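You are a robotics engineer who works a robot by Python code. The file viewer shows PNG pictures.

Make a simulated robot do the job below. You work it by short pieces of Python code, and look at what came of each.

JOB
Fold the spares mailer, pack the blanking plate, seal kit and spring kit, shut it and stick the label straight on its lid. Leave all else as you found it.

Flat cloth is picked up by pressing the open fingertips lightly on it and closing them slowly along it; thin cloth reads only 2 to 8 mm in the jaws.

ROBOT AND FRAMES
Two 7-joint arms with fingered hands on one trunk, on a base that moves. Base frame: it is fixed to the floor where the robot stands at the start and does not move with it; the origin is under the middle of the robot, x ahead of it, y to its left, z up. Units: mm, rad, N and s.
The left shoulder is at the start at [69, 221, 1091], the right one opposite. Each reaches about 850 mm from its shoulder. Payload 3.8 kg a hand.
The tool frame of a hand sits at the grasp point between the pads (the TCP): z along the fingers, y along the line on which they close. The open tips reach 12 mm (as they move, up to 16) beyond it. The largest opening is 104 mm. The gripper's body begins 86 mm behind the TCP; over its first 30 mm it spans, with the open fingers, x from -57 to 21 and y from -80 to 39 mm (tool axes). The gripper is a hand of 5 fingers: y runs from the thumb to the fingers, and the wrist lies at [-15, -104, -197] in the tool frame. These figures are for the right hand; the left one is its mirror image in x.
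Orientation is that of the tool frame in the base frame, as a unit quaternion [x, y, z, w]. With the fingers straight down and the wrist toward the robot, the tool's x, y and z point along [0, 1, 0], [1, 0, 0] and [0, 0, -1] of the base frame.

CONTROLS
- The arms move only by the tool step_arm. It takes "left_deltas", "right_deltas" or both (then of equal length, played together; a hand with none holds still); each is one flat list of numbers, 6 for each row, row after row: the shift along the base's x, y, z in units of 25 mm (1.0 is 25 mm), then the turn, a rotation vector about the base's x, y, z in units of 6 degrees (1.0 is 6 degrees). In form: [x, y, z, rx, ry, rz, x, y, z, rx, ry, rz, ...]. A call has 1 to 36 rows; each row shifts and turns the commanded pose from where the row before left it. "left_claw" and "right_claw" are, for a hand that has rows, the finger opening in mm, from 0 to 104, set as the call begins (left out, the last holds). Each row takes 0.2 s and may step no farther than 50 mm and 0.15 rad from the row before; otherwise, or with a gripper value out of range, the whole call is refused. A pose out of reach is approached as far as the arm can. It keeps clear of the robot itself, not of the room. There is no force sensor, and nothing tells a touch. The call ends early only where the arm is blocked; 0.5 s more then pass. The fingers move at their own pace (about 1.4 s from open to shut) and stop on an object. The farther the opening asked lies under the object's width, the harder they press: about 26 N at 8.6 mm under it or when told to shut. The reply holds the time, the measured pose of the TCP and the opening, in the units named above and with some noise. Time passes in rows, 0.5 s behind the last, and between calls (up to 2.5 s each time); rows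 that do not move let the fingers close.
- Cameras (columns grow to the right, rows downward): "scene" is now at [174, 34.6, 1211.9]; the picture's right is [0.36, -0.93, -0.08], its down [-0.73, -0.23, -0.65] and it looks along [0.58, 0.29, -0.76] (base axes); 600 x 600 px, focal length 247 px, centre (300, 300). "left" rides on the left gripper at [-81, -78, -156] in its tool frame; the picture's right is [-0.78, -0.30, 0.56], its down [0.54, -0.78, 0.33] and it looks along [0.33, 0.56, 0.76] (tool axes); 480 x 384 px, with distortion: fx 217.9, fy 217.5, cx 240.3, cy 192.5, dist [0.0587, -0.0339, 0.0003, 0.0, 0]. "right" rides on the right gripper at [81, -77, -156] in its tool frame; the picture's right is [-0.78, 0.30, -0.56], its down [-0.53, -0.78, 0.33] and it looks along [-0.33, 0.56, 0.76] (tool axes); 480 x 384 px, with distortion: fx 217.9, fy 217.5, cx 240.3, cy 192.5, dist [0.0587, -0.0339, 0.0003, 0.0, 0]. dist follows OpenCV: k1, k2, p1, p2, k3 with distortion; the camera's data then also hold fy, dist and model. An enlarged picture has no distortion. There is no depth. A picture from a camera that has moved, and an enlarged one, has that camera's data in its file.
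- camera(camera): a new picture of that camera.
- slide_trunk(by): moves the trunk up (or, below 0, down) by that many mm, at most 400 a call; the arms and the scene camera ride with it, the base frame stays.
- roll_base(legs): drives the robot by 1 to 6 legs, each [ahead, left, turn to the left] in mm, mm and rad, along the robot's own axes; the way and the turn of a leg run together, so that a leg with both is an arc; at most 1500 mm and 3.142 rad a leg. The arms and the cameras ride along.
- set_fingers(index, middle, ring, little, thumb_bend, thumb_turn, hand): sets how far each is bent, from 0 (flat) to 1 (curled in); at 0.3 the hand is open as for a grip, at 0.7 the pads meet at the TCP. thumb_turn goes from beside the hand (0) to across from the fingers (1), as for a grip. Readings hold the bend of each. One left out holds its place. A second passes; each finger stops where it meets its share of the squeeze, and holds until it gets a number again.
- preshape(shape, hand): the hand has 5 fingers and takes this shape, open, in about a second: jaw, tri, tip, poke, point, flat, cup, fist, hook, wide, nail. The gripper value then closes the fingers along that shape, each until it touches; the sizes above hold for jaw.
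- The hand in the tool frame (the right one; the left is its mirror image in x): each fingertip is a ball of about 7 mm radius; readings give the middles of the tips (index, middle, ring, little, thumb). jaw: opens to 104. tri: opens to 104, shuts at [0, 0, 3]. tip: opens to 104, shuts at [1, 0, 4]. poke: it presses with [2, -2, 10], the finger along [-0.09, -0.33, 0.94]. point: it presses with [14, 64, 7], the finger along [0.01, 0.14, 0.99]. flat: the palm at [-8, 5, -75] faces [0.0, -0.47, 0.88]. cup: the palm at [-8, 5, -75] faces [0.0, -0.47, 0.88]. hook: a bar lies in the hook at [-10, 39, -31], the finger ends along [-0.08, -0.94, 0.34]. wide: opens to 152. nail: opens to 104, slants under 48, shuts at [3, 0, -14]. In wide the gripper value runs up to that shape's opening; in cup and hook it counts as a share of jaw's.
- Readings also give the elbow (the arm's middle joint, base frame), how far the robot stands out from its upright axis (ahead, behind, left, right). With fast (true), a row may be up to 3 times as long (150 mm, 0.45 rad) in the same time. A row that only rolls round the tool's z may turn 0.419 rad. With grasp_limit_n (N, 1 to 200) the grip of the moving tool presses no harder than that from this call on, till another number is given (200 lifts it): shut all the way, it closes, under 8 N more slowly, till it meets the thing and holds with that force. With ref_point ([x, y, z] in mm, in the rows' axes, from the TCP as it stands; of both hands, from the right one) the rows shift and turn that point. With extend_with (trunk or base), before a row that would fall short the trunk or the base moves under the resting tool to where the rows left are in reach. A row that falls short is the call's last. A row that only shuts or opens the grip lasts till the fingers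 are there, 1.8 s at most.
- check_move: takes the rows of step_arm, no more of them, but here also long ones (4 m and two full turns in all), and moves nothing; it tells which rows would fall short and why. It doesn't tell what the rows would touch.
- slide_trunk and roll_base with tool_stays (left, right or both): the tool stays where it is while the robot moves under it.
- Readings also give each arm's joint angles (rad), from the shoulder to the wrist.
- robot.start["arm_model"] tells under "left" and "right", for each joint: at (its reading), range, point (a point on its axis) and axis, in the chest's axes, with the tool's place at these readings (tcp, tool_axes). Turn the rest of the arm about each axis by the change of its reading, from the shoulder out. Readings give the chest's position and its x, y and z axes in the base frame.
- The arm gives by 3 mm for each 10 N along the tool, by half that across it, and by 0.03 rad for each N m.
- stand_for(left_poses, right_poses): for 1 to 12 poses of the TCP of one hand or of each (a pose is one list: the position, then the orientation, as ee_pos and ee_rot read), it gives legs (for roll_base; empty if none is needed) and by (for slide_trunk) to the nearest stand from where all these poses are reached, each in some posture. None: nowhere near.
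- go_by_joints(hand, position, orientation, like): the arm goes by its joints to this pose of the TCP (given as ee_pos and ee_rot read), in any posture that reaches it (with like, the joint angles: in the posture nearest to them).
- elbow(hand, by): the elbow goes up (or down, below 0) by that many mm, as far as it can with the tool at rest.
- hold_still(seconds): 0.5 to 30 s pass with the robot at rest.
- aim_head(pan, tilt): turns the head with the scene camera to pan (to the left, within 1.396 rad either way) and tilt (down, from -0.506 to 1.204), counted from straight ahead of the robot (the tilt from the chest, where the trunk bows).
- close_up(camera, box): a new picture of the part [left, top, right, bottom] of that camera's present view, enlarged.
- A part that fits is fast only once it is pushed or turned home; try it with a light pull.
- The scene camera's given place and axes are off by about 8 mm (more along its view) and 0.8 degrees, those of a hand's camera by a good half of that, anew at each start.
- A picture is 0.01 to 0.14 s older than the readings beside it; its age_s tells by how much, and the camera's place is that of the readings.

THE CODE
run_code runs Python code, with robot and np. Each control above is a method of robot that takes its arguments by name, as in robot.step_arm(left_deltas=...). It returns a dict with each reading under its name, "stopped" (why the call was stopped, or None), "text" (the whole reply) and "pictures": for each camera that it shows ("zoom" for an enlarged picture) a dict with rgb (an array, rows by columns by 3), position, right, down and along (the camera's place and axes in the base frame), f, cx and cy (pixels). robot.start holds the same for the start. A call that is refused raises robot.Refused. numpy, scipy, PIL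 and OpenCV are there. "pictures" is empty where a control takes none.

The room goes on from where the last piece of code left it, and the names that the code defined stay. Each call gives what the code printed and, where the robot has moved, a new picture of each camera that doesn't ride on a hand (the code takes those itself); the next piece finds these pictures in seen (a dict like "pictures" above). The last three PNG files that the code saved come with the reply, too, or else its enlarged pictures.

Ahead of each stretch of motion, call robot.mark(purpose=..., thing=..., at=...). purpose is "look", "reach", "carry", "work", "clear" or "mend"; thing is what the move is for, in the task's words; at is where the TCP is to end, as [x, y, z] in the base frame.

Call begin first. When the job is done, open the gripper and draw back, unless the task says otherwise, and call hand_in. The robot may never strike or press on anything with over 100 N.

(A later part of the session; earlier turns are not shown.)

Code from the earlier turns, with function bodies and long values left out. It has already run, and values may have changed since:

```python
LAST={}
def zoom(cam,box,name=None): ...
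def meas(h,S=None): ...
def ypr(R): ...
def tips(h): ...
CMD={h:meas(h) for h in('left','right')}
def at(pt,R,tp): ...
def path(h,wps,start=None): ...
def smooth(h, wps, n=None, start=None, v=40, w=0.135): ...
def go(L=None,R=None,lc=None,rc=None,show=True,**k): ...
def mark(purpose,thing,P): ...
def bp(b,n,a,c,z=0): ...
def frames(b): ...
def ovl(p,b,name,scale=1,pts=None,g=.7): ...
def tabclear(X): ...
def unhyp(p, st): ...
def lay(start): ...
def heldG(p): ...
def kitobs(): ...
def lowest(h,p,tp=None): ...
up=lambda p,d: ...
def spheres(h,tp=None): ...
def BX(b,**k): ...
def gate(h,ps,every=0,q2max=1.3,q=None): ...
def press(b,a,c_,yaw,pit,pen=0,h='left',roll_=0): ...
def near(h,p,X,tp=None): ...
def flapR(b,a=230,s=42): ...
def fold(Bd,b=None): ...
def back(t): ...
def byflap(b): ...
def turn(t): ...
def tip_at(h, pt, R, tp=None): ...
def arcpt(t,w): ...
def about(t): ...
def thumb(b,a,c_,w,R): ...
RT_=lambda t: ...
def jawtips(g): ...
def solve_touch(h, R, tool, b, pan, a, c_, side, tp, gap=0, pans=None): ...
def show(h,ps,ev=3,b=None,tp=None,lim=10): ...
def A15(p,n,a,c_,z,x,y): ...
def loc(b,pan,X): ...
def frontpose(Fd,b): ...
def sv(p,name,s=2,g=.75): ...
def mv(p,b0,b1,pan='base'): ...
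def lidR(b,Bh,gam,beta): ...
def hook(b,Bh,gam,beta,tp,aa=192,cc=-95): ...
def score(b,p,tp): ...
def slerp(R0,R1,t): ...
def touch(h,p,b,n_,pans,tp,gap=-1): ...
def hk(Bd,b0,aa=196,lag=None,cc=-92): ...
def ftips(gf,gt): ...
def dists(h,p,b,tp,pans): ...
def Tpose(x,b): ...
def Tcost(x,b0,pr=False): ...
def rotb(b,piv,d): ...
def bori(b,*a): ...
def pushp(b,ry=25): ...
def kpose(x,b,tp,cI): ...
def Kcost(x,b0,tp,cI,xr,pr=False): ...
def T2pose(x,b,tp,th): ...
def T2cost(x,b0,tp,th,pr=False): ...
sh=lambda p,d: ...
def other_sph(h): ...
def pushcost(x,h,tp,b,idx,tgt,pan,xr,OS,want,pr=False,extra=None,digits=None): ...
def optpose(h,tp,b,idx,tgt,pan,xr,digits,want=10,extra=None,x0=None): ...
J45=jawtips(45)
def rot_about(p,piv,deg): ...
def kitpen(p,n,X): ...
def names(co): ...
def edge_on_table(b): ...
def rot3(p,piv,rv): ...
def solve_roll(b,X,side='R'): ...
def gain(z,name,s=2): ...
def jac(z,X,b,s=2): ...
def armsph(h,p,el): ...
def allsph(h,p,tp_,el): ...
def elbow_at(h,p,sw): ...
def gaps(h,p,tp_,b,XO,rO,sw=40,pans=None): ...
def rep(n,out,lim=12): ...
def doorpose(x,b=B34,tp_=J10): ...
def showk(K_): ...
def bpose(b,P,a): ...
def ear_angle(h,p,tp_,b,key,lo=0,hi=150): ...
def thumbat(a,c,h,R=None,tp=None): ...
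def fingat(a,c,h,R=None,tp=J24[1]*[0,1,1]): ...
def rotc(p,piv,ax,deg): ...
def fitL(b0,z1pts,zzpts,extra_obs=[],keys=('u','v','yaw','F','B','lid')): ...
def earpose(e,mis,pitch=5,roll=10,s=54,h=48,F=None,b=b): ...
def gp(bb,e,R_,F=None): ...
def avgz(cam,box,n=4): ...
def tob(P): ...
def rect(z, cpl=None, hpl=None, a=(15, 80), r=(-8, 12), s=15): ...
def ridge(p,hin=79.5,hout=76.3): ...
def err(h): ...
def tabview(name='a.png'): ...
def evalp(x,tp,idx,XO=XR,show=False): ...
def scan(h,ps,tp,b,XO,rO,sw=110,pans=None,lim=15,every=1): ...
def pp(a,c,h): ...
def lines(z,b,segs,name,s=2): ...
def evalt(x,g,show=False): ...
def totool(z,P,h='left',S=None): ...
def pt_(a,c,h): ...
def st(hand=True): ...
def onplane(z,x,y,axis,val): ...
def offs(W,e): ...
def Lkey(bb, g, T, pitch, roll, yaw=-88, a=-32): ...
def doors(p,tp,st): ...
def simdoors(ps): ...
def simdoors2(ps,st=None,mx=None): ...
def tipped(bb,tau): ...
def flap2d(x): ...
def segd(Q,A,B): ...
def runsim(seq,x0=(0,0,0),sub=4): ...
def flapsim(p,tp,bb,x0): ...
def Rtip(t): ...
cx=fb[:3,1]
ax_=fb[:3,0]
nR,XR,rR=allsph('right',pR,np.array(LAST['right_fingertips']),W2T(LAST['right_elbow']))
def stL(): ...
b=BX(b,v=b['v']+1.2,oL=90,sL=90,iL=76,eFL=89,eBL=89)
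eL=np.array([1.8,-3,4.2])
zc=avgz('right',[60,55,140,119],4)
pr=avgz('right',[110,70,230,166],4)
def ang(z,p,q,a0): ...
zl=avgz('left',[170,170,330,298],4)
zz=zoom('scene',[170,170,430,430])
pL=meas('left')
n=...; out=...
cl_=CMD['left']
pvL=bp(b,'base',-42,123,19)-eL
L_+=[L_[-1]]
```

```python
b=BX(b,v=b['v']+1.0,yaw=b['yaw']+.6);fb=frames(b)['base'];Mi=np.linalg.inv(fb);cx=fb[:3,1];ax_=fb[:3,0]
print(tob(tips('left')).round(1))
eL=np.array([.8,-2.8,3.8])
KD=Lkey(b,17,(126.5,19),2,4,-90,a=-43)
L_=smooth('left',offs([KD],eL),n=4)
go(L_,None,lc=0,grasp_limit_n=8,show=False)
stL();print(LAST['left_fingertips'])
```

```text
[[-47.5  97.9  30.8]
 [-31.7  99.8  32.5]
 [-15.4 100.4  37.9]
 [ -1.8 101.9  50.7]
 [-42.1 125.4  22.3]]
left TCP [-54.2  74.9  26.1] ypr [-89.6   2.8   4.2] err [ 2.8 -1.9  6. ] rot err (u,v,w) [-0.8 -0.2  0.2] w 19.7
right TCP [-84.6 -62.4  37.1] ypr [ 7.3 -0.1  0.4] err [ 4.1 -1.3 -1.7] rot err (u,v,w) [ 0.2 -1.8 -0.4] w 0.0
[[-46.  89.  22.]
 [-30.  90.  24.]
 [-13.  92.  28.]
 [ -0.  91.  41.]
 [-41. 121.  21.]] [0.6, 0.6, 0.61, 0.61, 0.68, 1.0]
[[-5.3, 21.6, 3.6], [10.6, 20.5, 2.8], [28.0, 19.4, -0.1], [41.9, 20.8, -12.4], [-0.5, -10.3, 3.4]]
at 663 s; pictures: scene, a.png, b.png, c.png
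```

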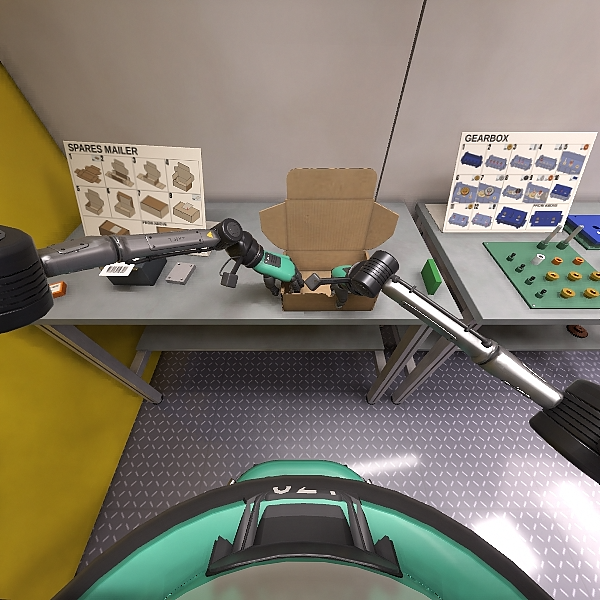

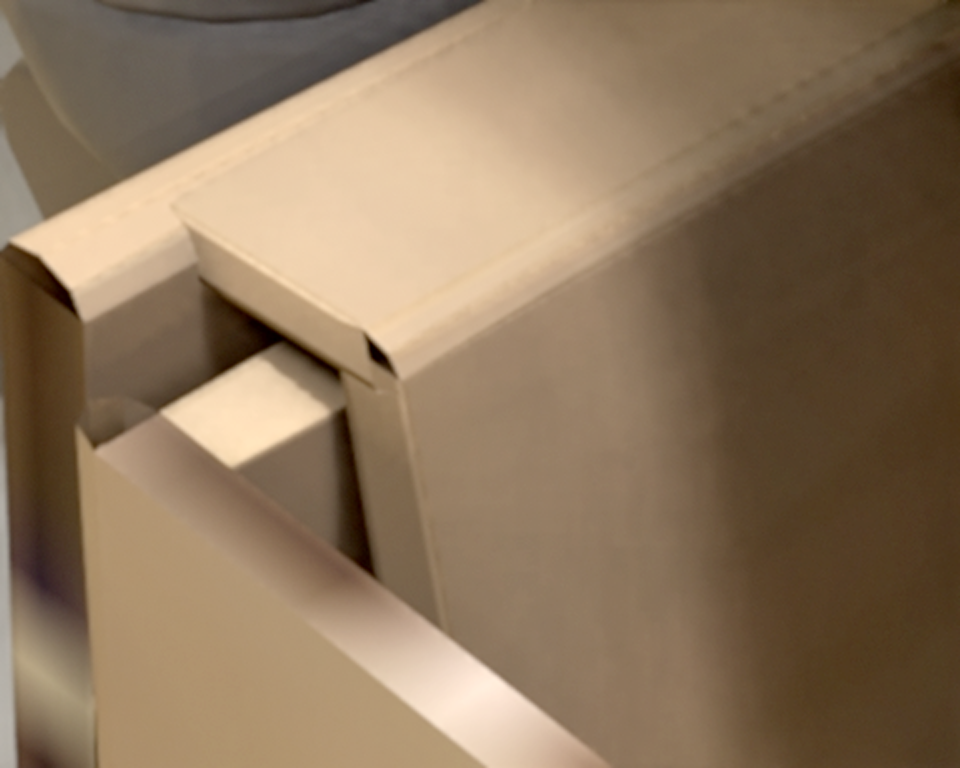

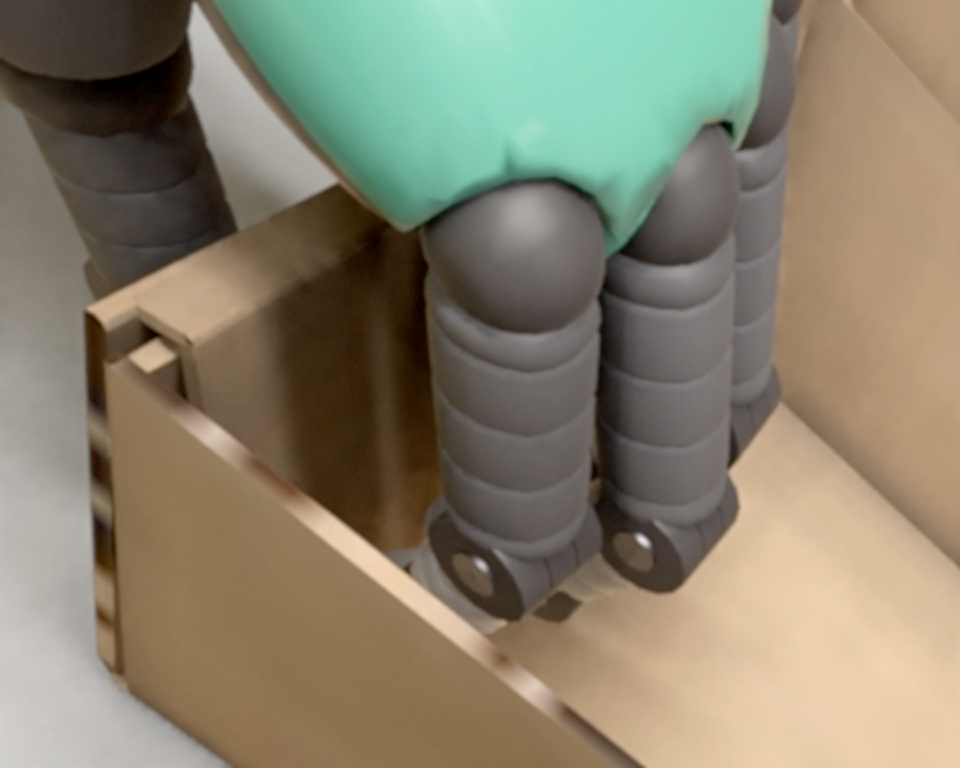

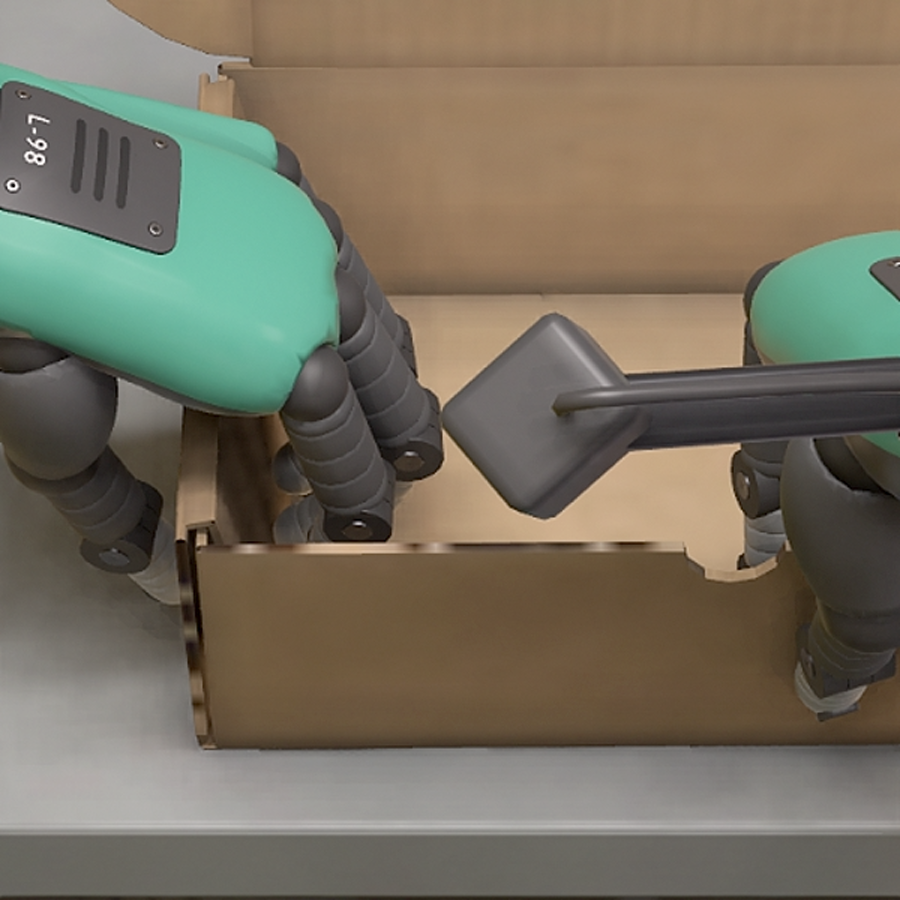

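```python
cl_=CMD['left'];pvL=bp(b,'base',-42,114,21)-eL
L_=[(cl_[0]+cx*2,cl_[1])]
for t,dc in((2,3),(7,4),(12,5),(16,6),(20,7)):
    p=rotc(cl_,pvL,ax_,-t);L_.append((p[0]+cx*dc,p[1]))
L_+=[L_[-1]]
go(L_,None,lc=0,grasp_limit_n=200,show=False)
stL();print(LAST['left_fingertips'])
```

```text
left TCP [-55.3  81.5  24.7] ypr [-90.3  20.4   4.2] err [ 1.7 -3.   3.4] rot err (u,v,w) [ 1.6 -0.1 -0.4] w 15.9
right TCP [-84.2 -62.3  39.6] ypr [ 7.7 -0.2  0.7] err [ 4.5 -1.2  0.8] rot err (u,v,w) [ 0.4 -1.8  0. ] w 0.0
[[-48. 102.  26.]
 [-31. 102.  28.]
 [-15. 102.  32.]
 [ -1. 103.  45.]
 [-43. 121.  21.]] [0.65, 0.65, 0.64, 0.61, 0.74, 1.0]
[[-5.6, 15.8, 2.1], [11.4, 16.4, 2.3], [27.5, 17.3, -0.6], [41.9, 20.8, -12.4], [-0.7, -4.5, 1.1]]
at 664 s; pictures: scene, a.png, b.png, c.png
```

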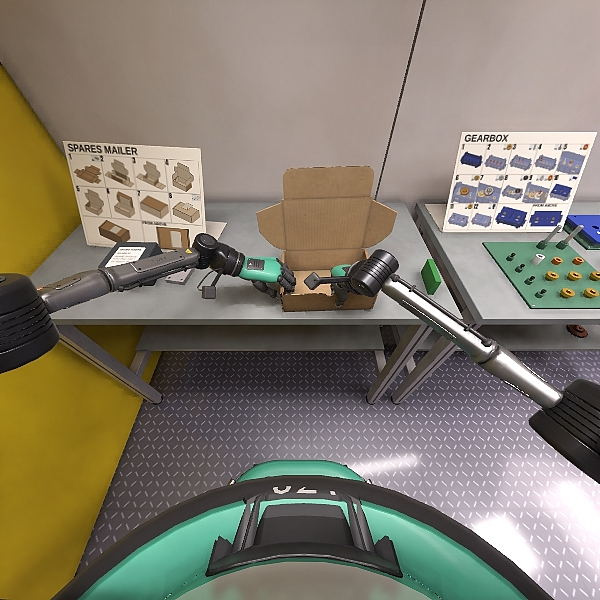

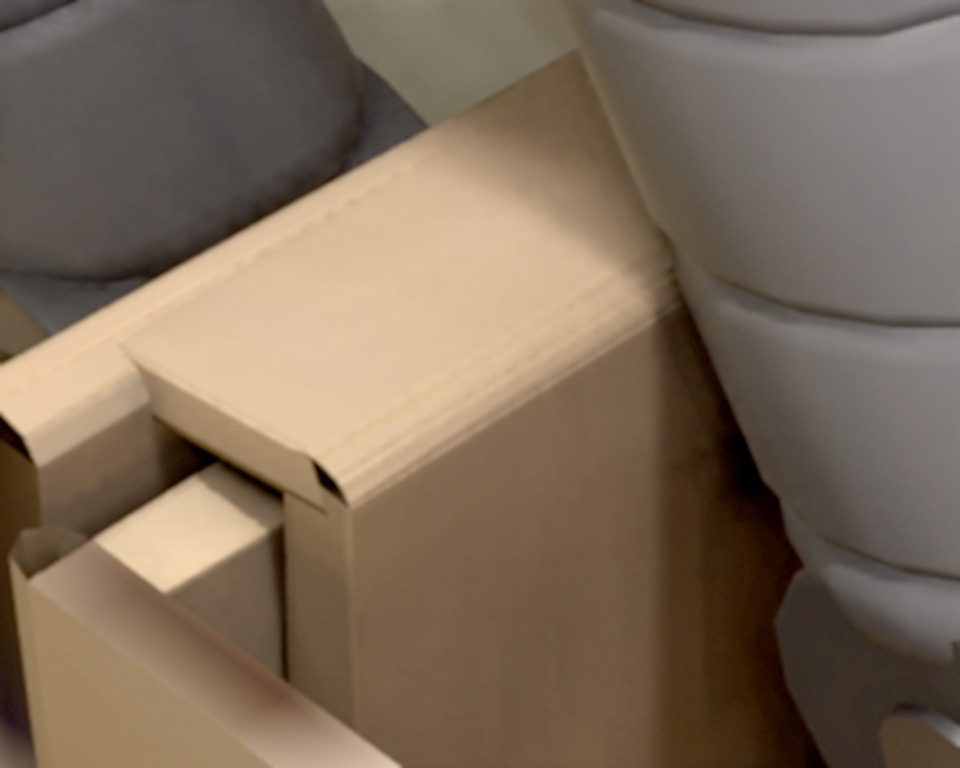

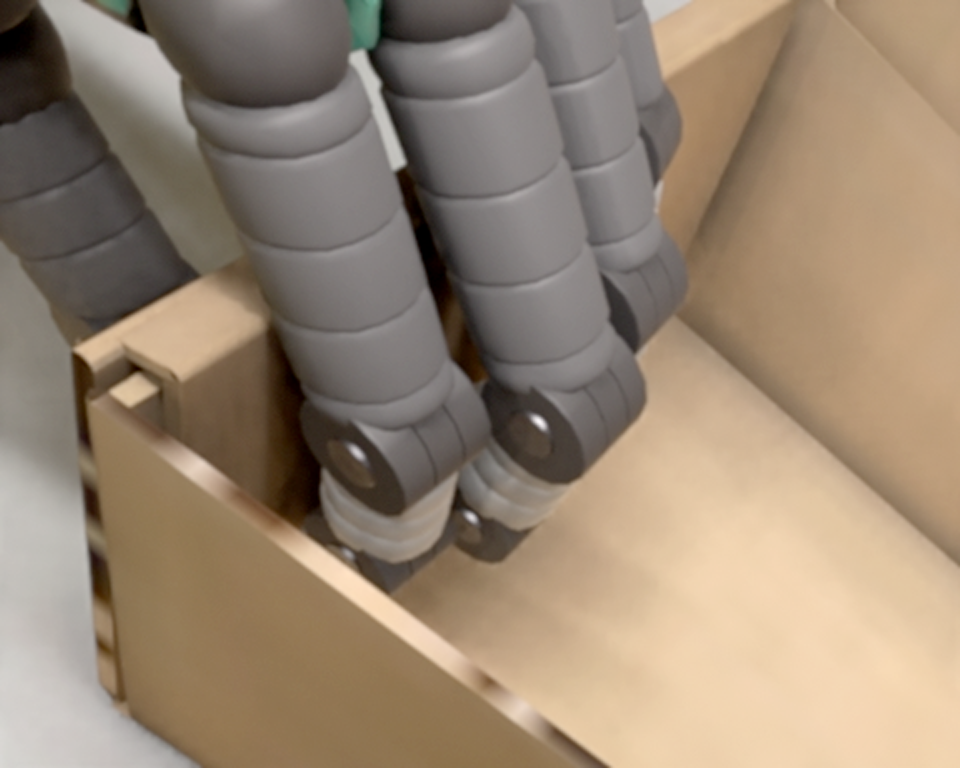

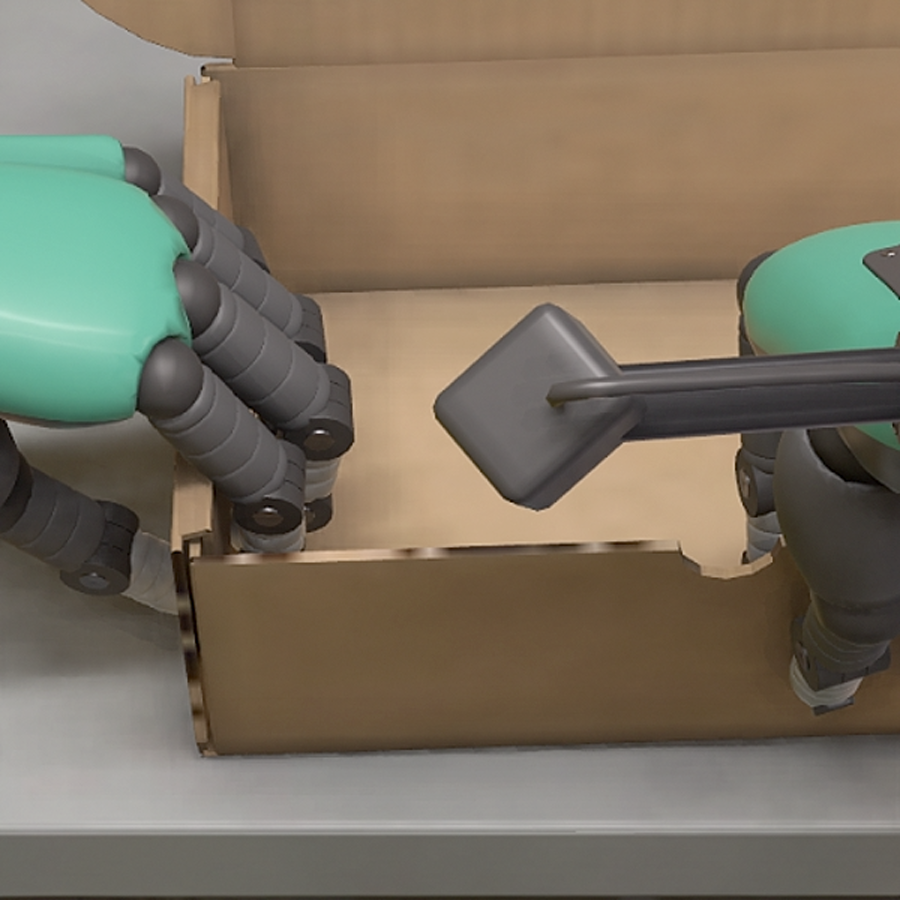

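```python
cl_=CMD['left'];pvL=bp(b,'base',-42,112,23)-eL
L_=[]
for t,dz in((6,-1),(12,-2),(18,-3),(23,-4)):
    p=rotc(cl_,pvL,ax_,t);L_.append((p[0]+[0,0,dz],p[1]))
mark('work','mailer: draw the left inner wall down into its slots',L_[-1][0])
go(L_,None,show=False)
stL();print(LAST['left_fingertips'])
```

```text
left TCP [-54.9  82.6  26.5] ypr [-89.9  -0.3   3.9] err [ 2.1 -1.3  6.9] rot err (u,v,w) [-0.7  0.1 -0.2] w 12.2
right TCP [-84.1 -62.2  38.1] ypr [ 7.6 -0.1  0.6] err [ 4.6 -1.1 -0.7] rot err (u,v,w) [ 0.4 -1.8 -0.1] w 0.0
[[-48. 103.  21.]
 [-32. 102.  24.]
 [-15. 102.  28.]
 [ -1. 101.  39.]
 [-42. 122.  22.]] [0.65, 0.65, 0.64, 0.65, 0.72, 1.0]
[[-6.0, 16.1, 3.8], [9.7, 16.4, 1.3], [27.3, 16.1, -0.9], [41.7, 17.9, -11.4], [-0.7, -3.1, 2.7]]
at 666 s; pictures: scene, a.png, b.png, c.png
```

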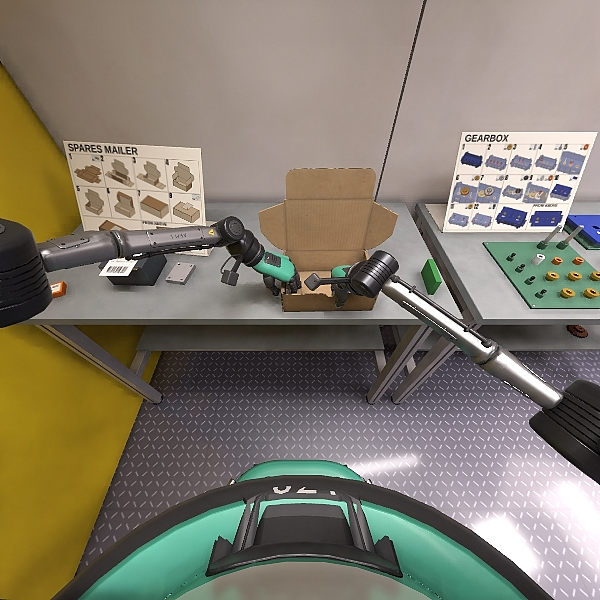

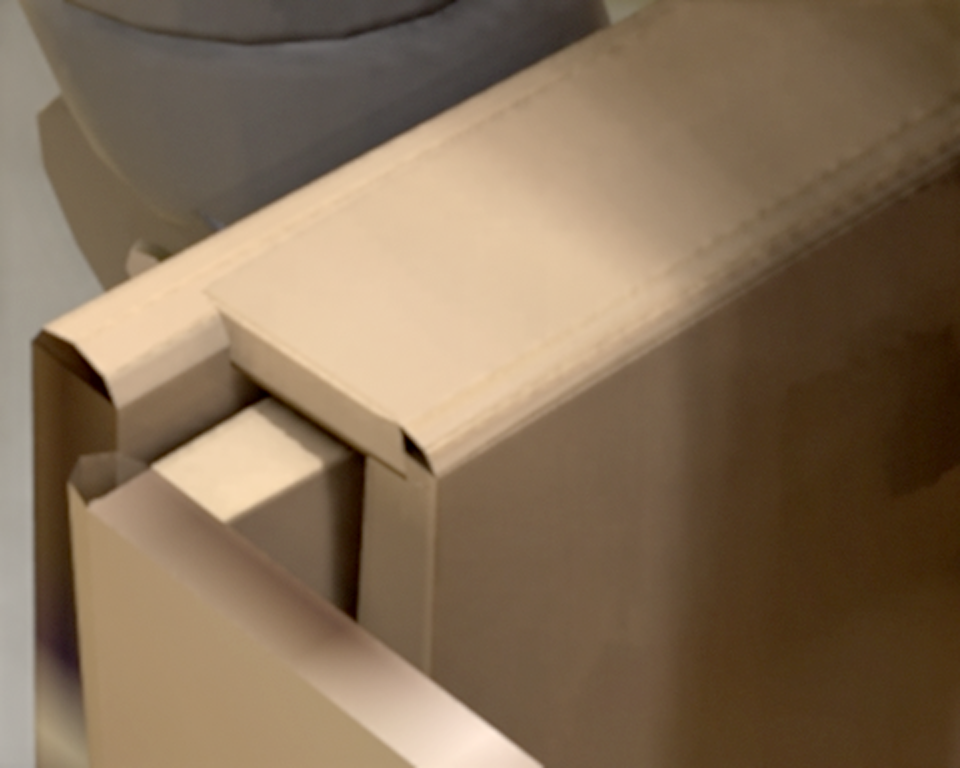

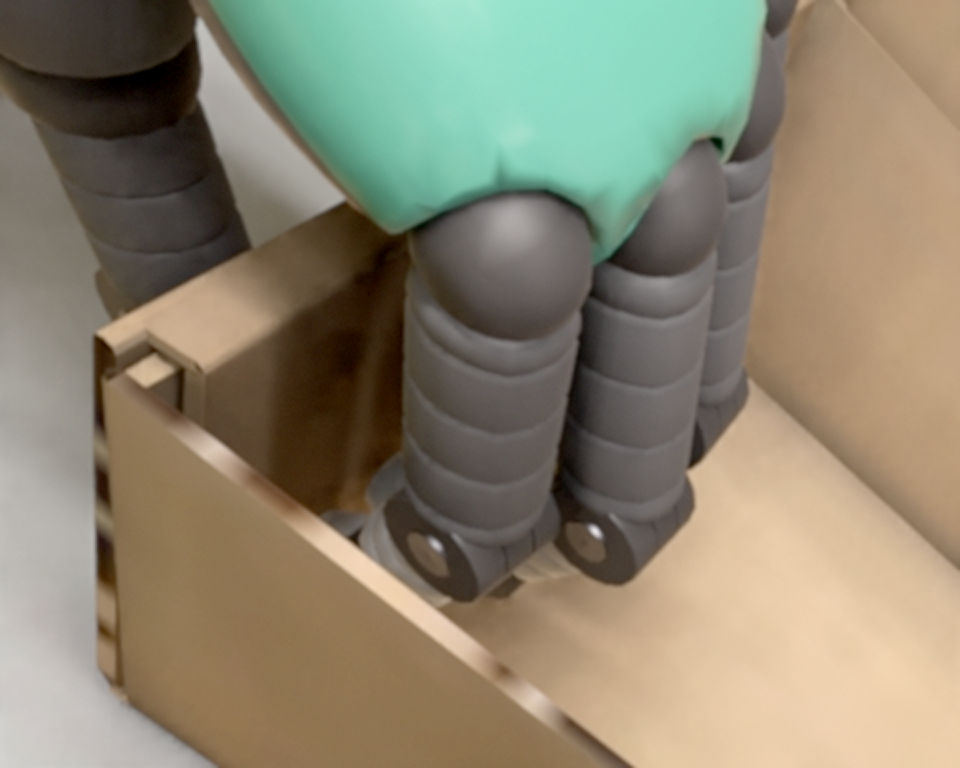

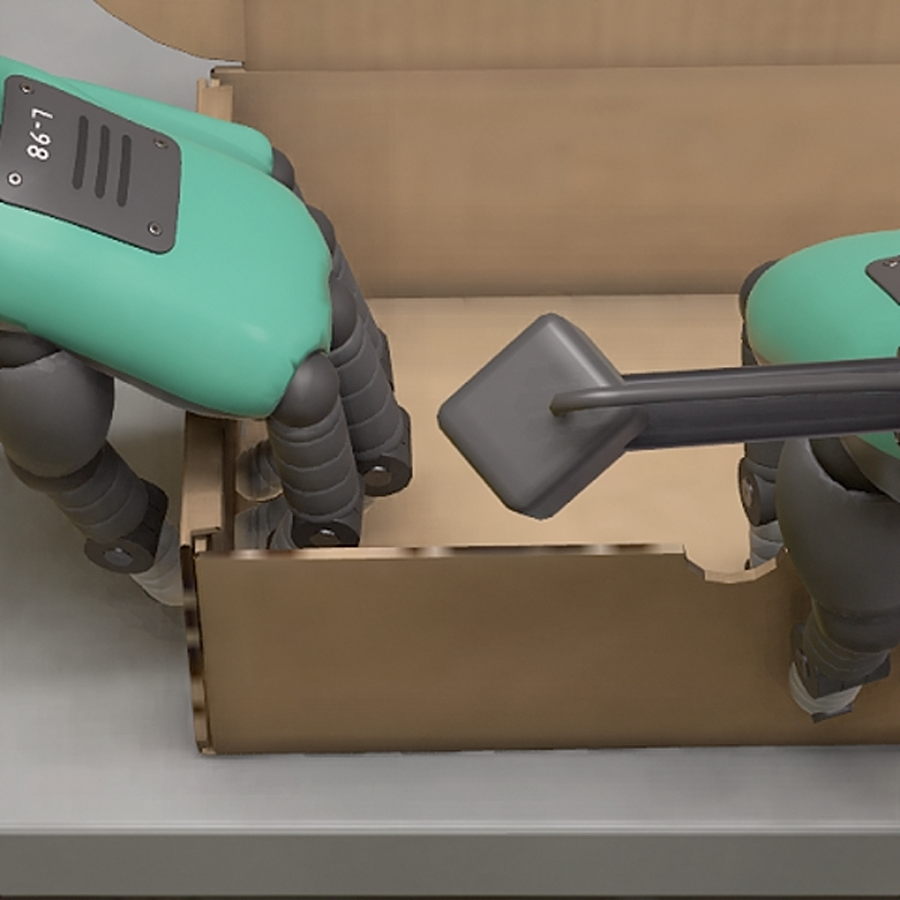

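```python
zc=avgz('right',[75,65,125,105],3)
print('F top',ang(zc,(90,505),(415,768),-82));print('strip',ang(zc,(222,310),(402,425),-75));print('inner',ang(zc,(436,480),(431,670),-75));print('outer',ang(zc,(35,768),(34,345),-79))
z2=avgz('right',[105,100,165,148],5);gain(z2,'a.png')
z3=avgz('right',[180,65,240,113],5);gain(z3,'b.png')
z4=avgz('scene',[280,265,310,295],5);gain(z4,'c.png',1.5)
```

```text
F top (array([-82. , 110.5,  75.7]), array([-82. , 100.4,  75.5]), np.float64(181.5))
strip (array([-75. , 112.5,  77.2]), array([-75. , 106.8,  78.5]), np.float64(167.8))
inner (array([-75. , 105.7,  77.4]), array([-75. , 105.4,  69.2]), np.float64(268.0))
outer (array([-79. , 115.3,  56.4]), array([-79. , 114.8,  75.8]), np.float64(91.2))
at 666 s; pictures: a.png, b.png, c.png
```

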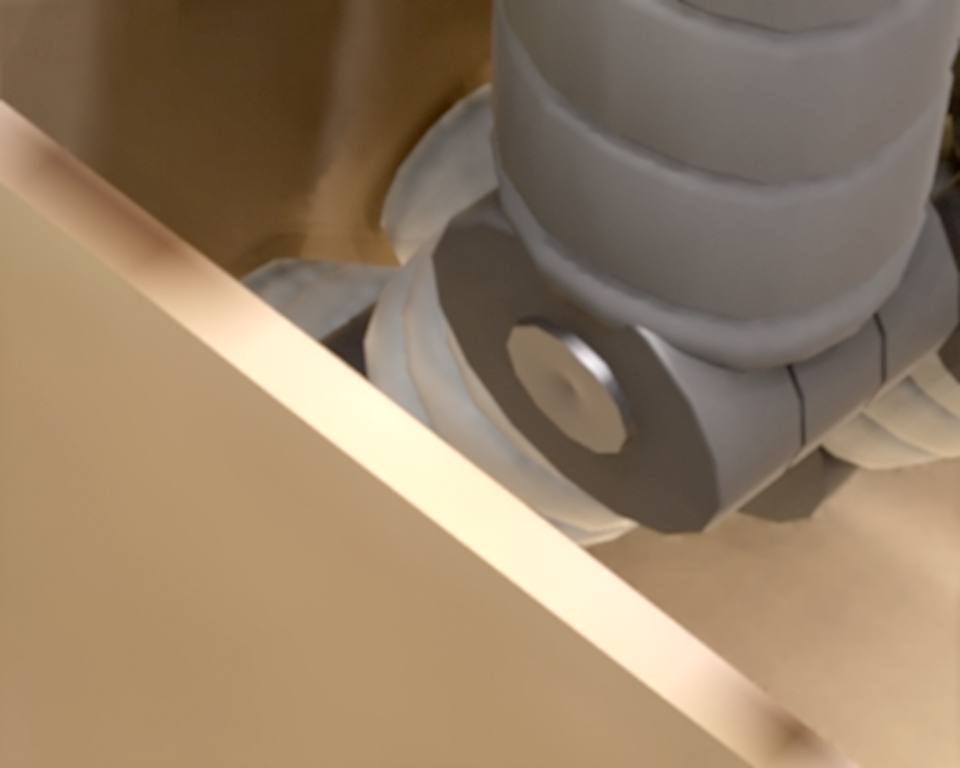

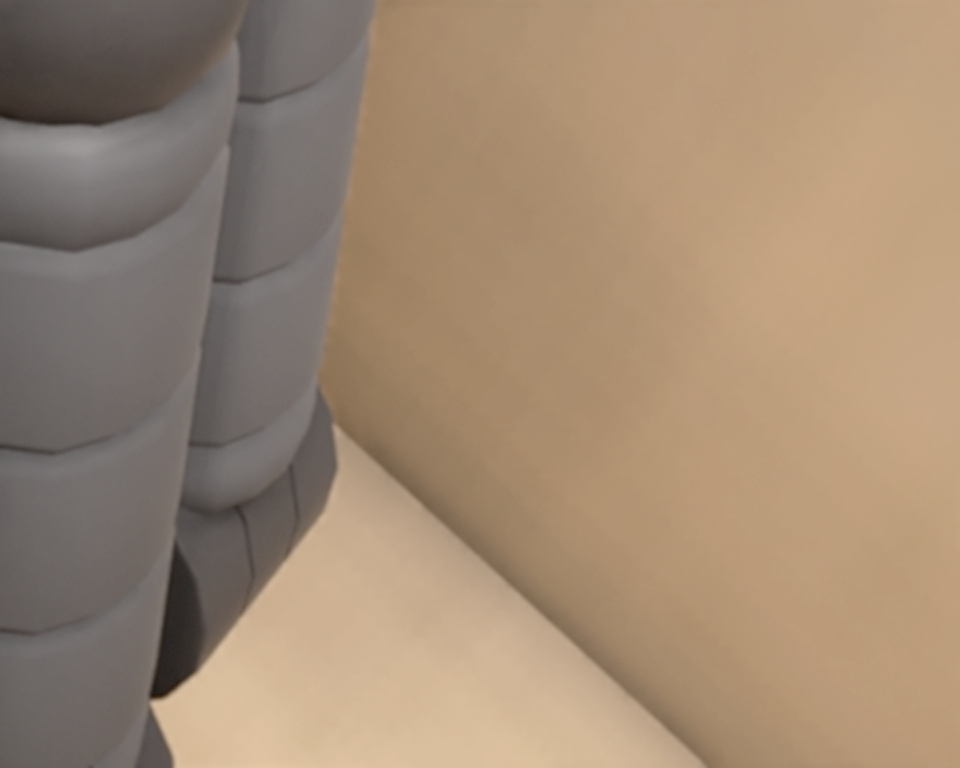

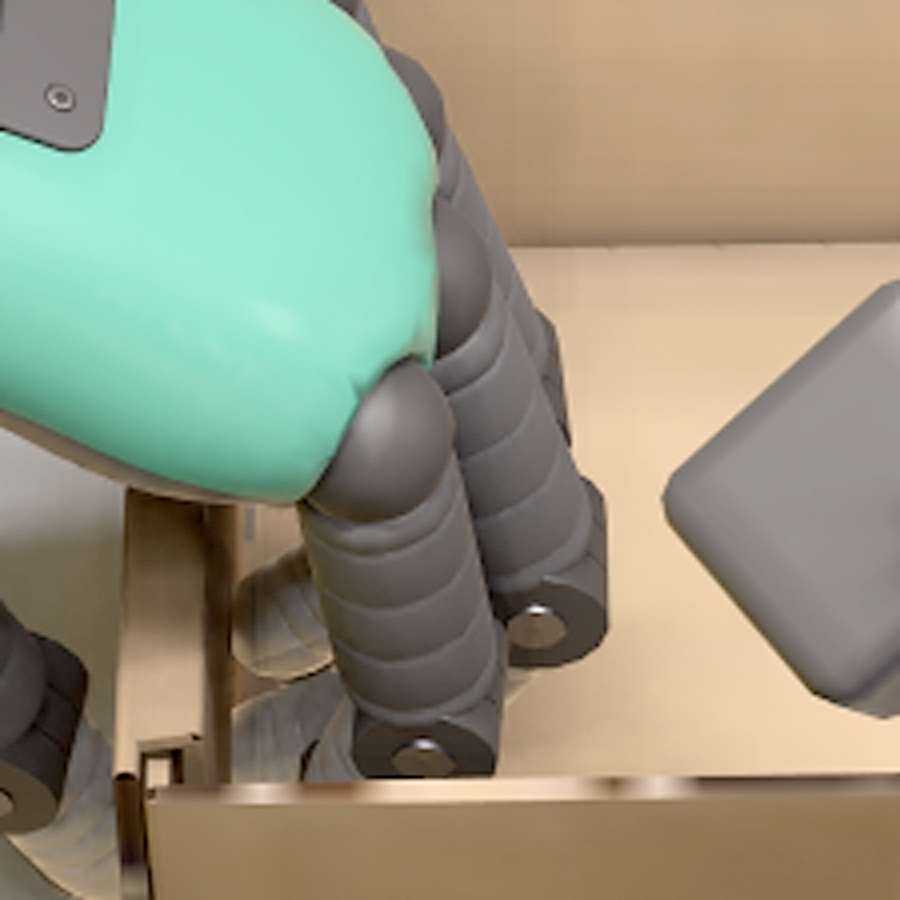

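```python
b=BX(b,v=b['v']-3.6,sL=76,iL=104,oL=90);fb=frames(b)['base'];Mi=np.linalg.inv(fb);cx=fb[:3,1];ax_=fb[:3,0]
print(tob(tips('left')).round(1)[[0,4]])
eL=np.array([1.8,-2.5,3.6]);tl=np.array([2.5,29.9,3.9])
Rp=bori(b,-90,15,1)
def pf(a,c,h): return at((fb@np.r_[a,c,h,1])[:3],Rp,tl)
pm=meas('left')
W=[(pm[0]+[0,0,6],pm[1]),(pm[0]+[4,0,45],slerp(pm[1],Rp,.3)),pf(-20,100,97),pf(-15,113.5,94)]
L_=[(W[0][0]-eL,W[0][1])]*2;L_+=smooth('left',offs(W[1:],eL),start=L_[-1],v=24)
scan('left',[(p[0]+eL,p[1]) for p in L_[2:]],J45,b,XR,rR,sw=70,pans=['F','B','lid','dL','sL','iL','oL'],lim=14)
mark('reach','mailer: top of the left wall',W[-1][0])
go(L_,None,lc=45,show=False)
def stP():
    err('left');err('right');print(tob(tips('left')).round(1)[:3],LAST['left_bend'])
    z4=avgz('scene',[272,255,312,295],4);gain(z4,'c.png',1.5)
    zc=avgz('right',[60,20,240,164],3);gain(zc,'b.png')
    zd=avgz('right',[75,65,125,105],3);gain(zd,'a.png');return z4,zc,zd
z4,zc,zd=stP()
```

```text
[[-47.7 106.2  20.7]
 [-42.4 125.3  22.3]]
0 [-40. 122.  55.] [-90.   2.   3.] 545.0 {'sL': ('littletip', 12.1), 'iL': ('indextip', 11.6)}
1 [-37. 122.  74.] [-90.   6.   3.] 546.0 {'sL': ('middletip', 11.9), 'iL': ('indextip', 11.5)}
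2 [-26. 127.  91.] [-90.  13.   1.] 559.0 {}
3 [-18. 143.  90.] [-90.  15.   1.] 570.0 {'sL': ('middletip', 8.4), 'iL': ('middletip', 8.4), 'oL': ('middletip', 10.6)}
left TCP [-31.4 103.2  91.7] ypr [-89.9  15.7   1. ] err [ 1.1 -3.2  3.8] rot err (u,v,w) [-0.7  0.  -0.1] w 45.7
right TCP [-84.3 -62.3  37.9] ypr [ 7.6 -0.3  0.6] err [ 4.4 -1.2 -0.9] rot err (u,v,w) [ 0.4 -1.7 -0.1] w 0.0
[[-24.4 114.   93.9]
 [ -7.  113.   94.5]
 [  9.9 114.8  98.7]] [0.53, 0.53, 0.53, 0.53, 0.52, 1.0]
at 667 s; pictures: scene, c.png, b.png, a.png
```

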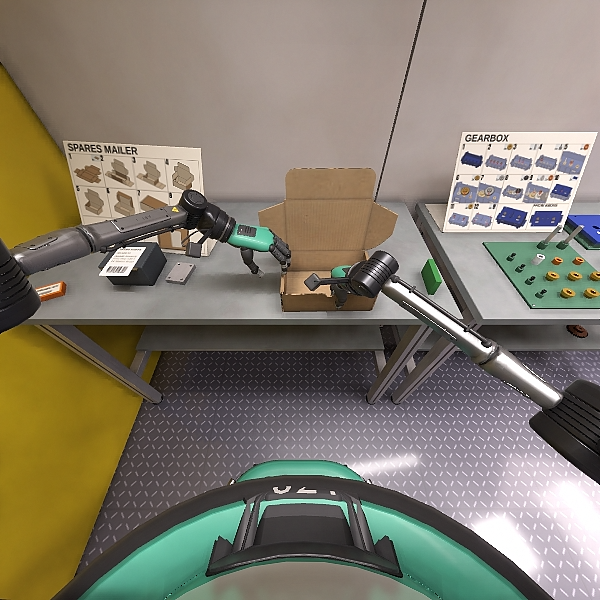

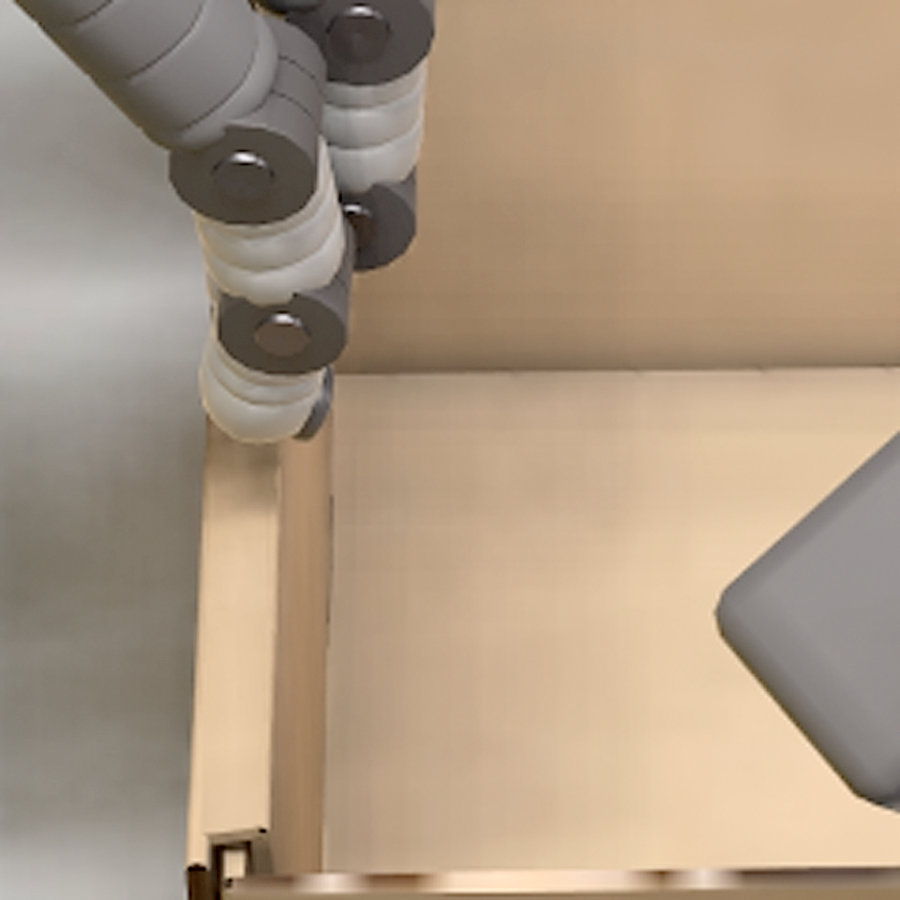

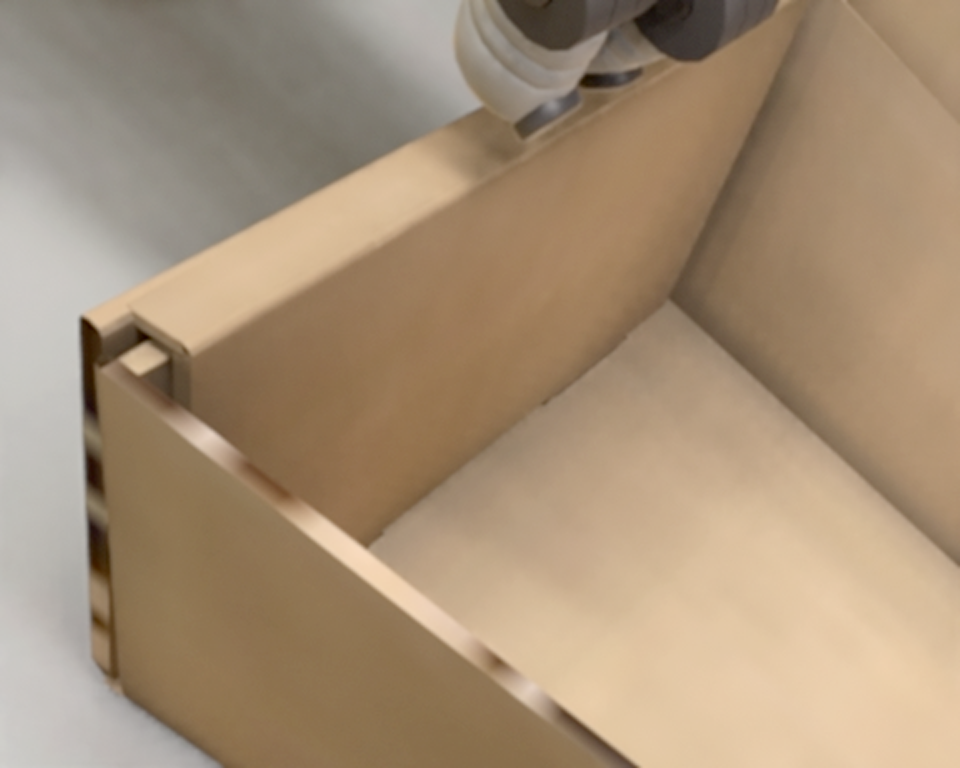

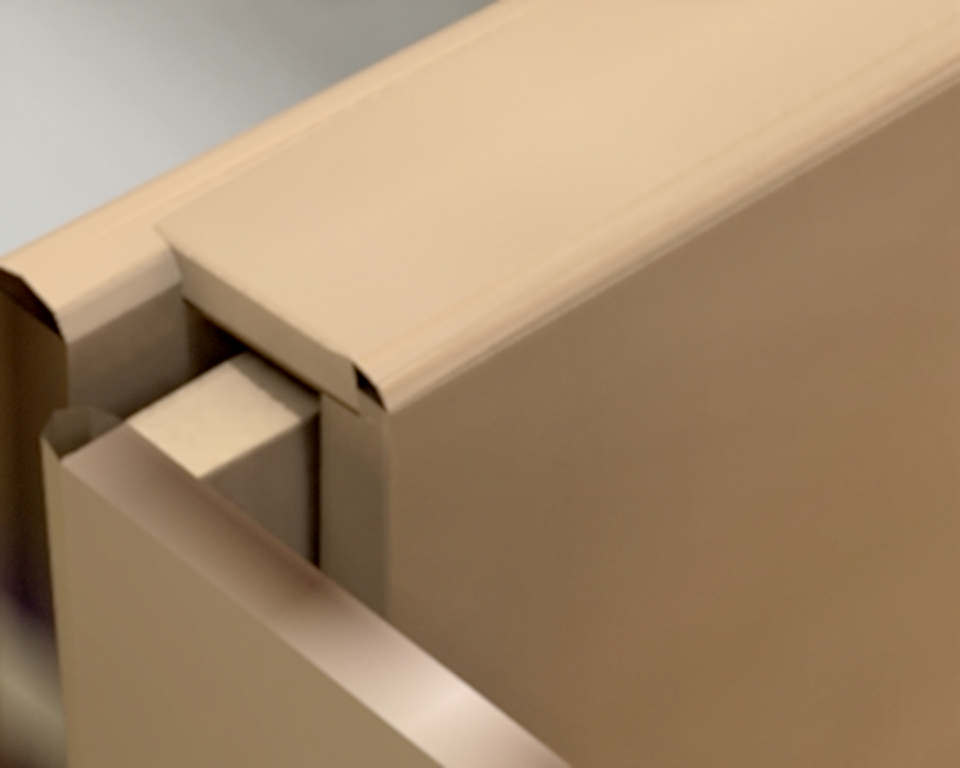

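```python
np.set_printoptions(precision=2,suppress=True)
print(tob(CMD['left'][0]+CMD['left'][1]@tl), tl, ypr(Rp))
z4,zc,zd=stP()
```

```text
[[-16.79 116.01  90.4 ]] [ 2.5 29.9  3.9] [-89.76  15.     1.  ]
left TCP [-31.4 103.2  91.7] ypr [-89.9  15.7   1. ] err [ 1.1 -3.2  3.8] rot err (u,v,w) [-0.7  0.  -0.1] w 45.7
right TCP [-84.3 -62.3  37.9] ypr [ 7.6 -0.3  0.6] err [ 4.4 -1.2 -0.9] rot err (u,v,w) [ 0.4 -1.7 -0.1] w 0.0
[[-24.4 114.   93.9]
 [ -7.  113.   94.5]
 [  9.9 114.8  98.7]] [0.53, 0.53, 0.53, 0.53, 0.52, 1.0]
at 667 s; pictures: c.png, b.png, a.png
```

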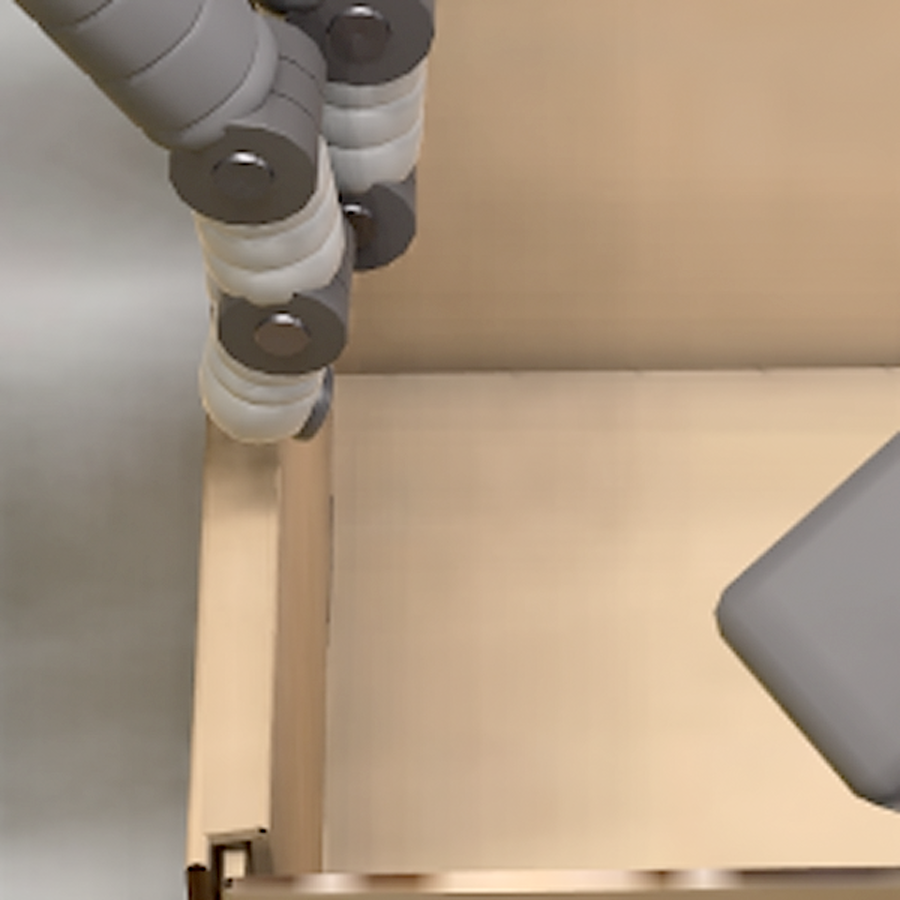

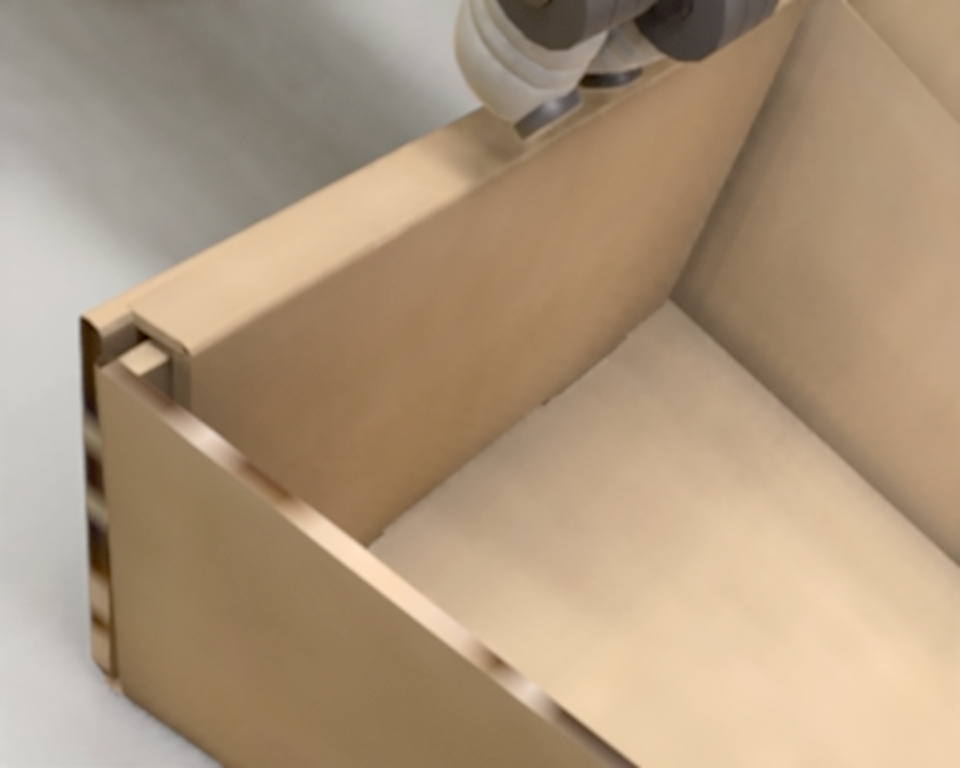

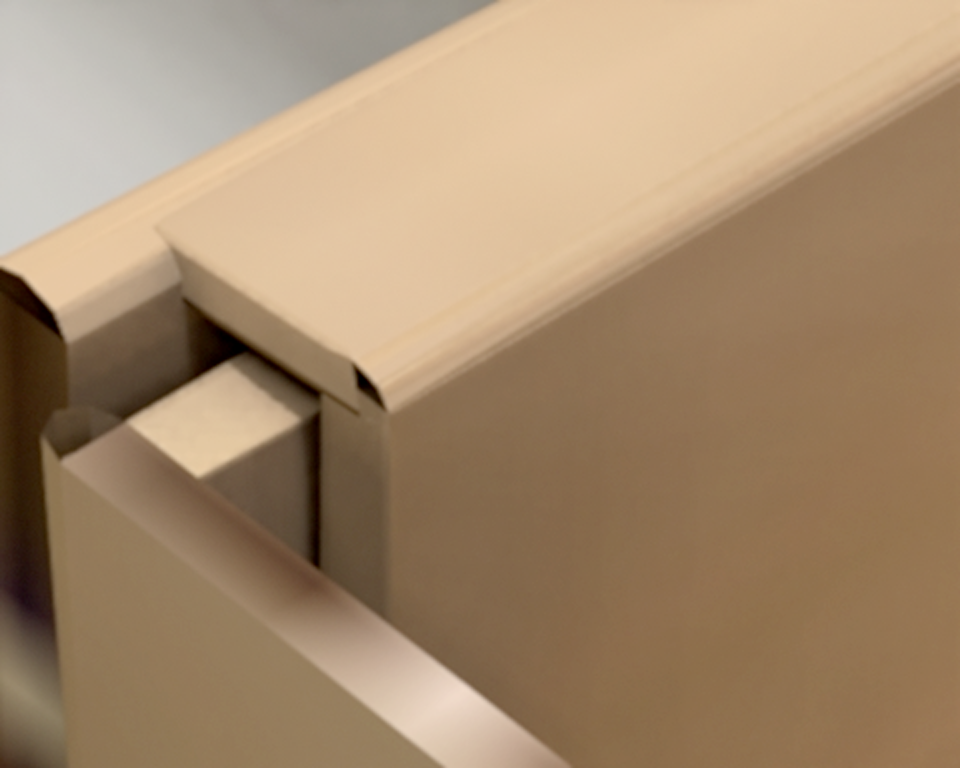

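```python
W=[(*pf(-16.8,116.0,82),1),(*pf(-16.8,118.2,76),1),(*pf(-16.8,121.0,69.5),2)]
L=path('left',W);mark('work','left inner wall of the mailer',L[-1][0])
go(L=L);z4,zc,zd=stP()
```

```text
t 668.6 stopped None
  left [-31.95 105.47  79.4 ] [-90.05  16.54   1.34] err [ 0.57 -5.86 12.41] grip 48.2 elbow [-313.  378.  338.] q [ 131   55 -159   99  -70  101  159]
  right [-85.35 -61.64  37.2 ] [ 7.63 -0.07  0.77] err [ 3.32 -0.51 -1.6 ] grip 0.0 elbow [-417. -320.  203.] q [  57   55  -85  179   34 -125   75]
left TCP [-32.  105.5  79.4] ypr [-90.   16.5   1.3] err [ 0.6 -5.9 12.4] rot err (u,v,w) [-1.5 -0.3 -0.2] w 48.2
right TCP [-85.4 -61.6  37.2] ypr [ 7.6 -0.1  0.8] err [ 3.3 -0.5 -1.6] rot err (u,v,w) [ 0.5 -1.9 -0.1] w 0.0
[[-25.2 114.   82.5]
 [ -7.7 112.6  84.2]
 [  9.2 117.2  87. ]] [0.51, 0.51, 0.53, 0.53, 0.52, 1.0]
at 669 s; pictures: scene, c.png, b.png, a.png
```

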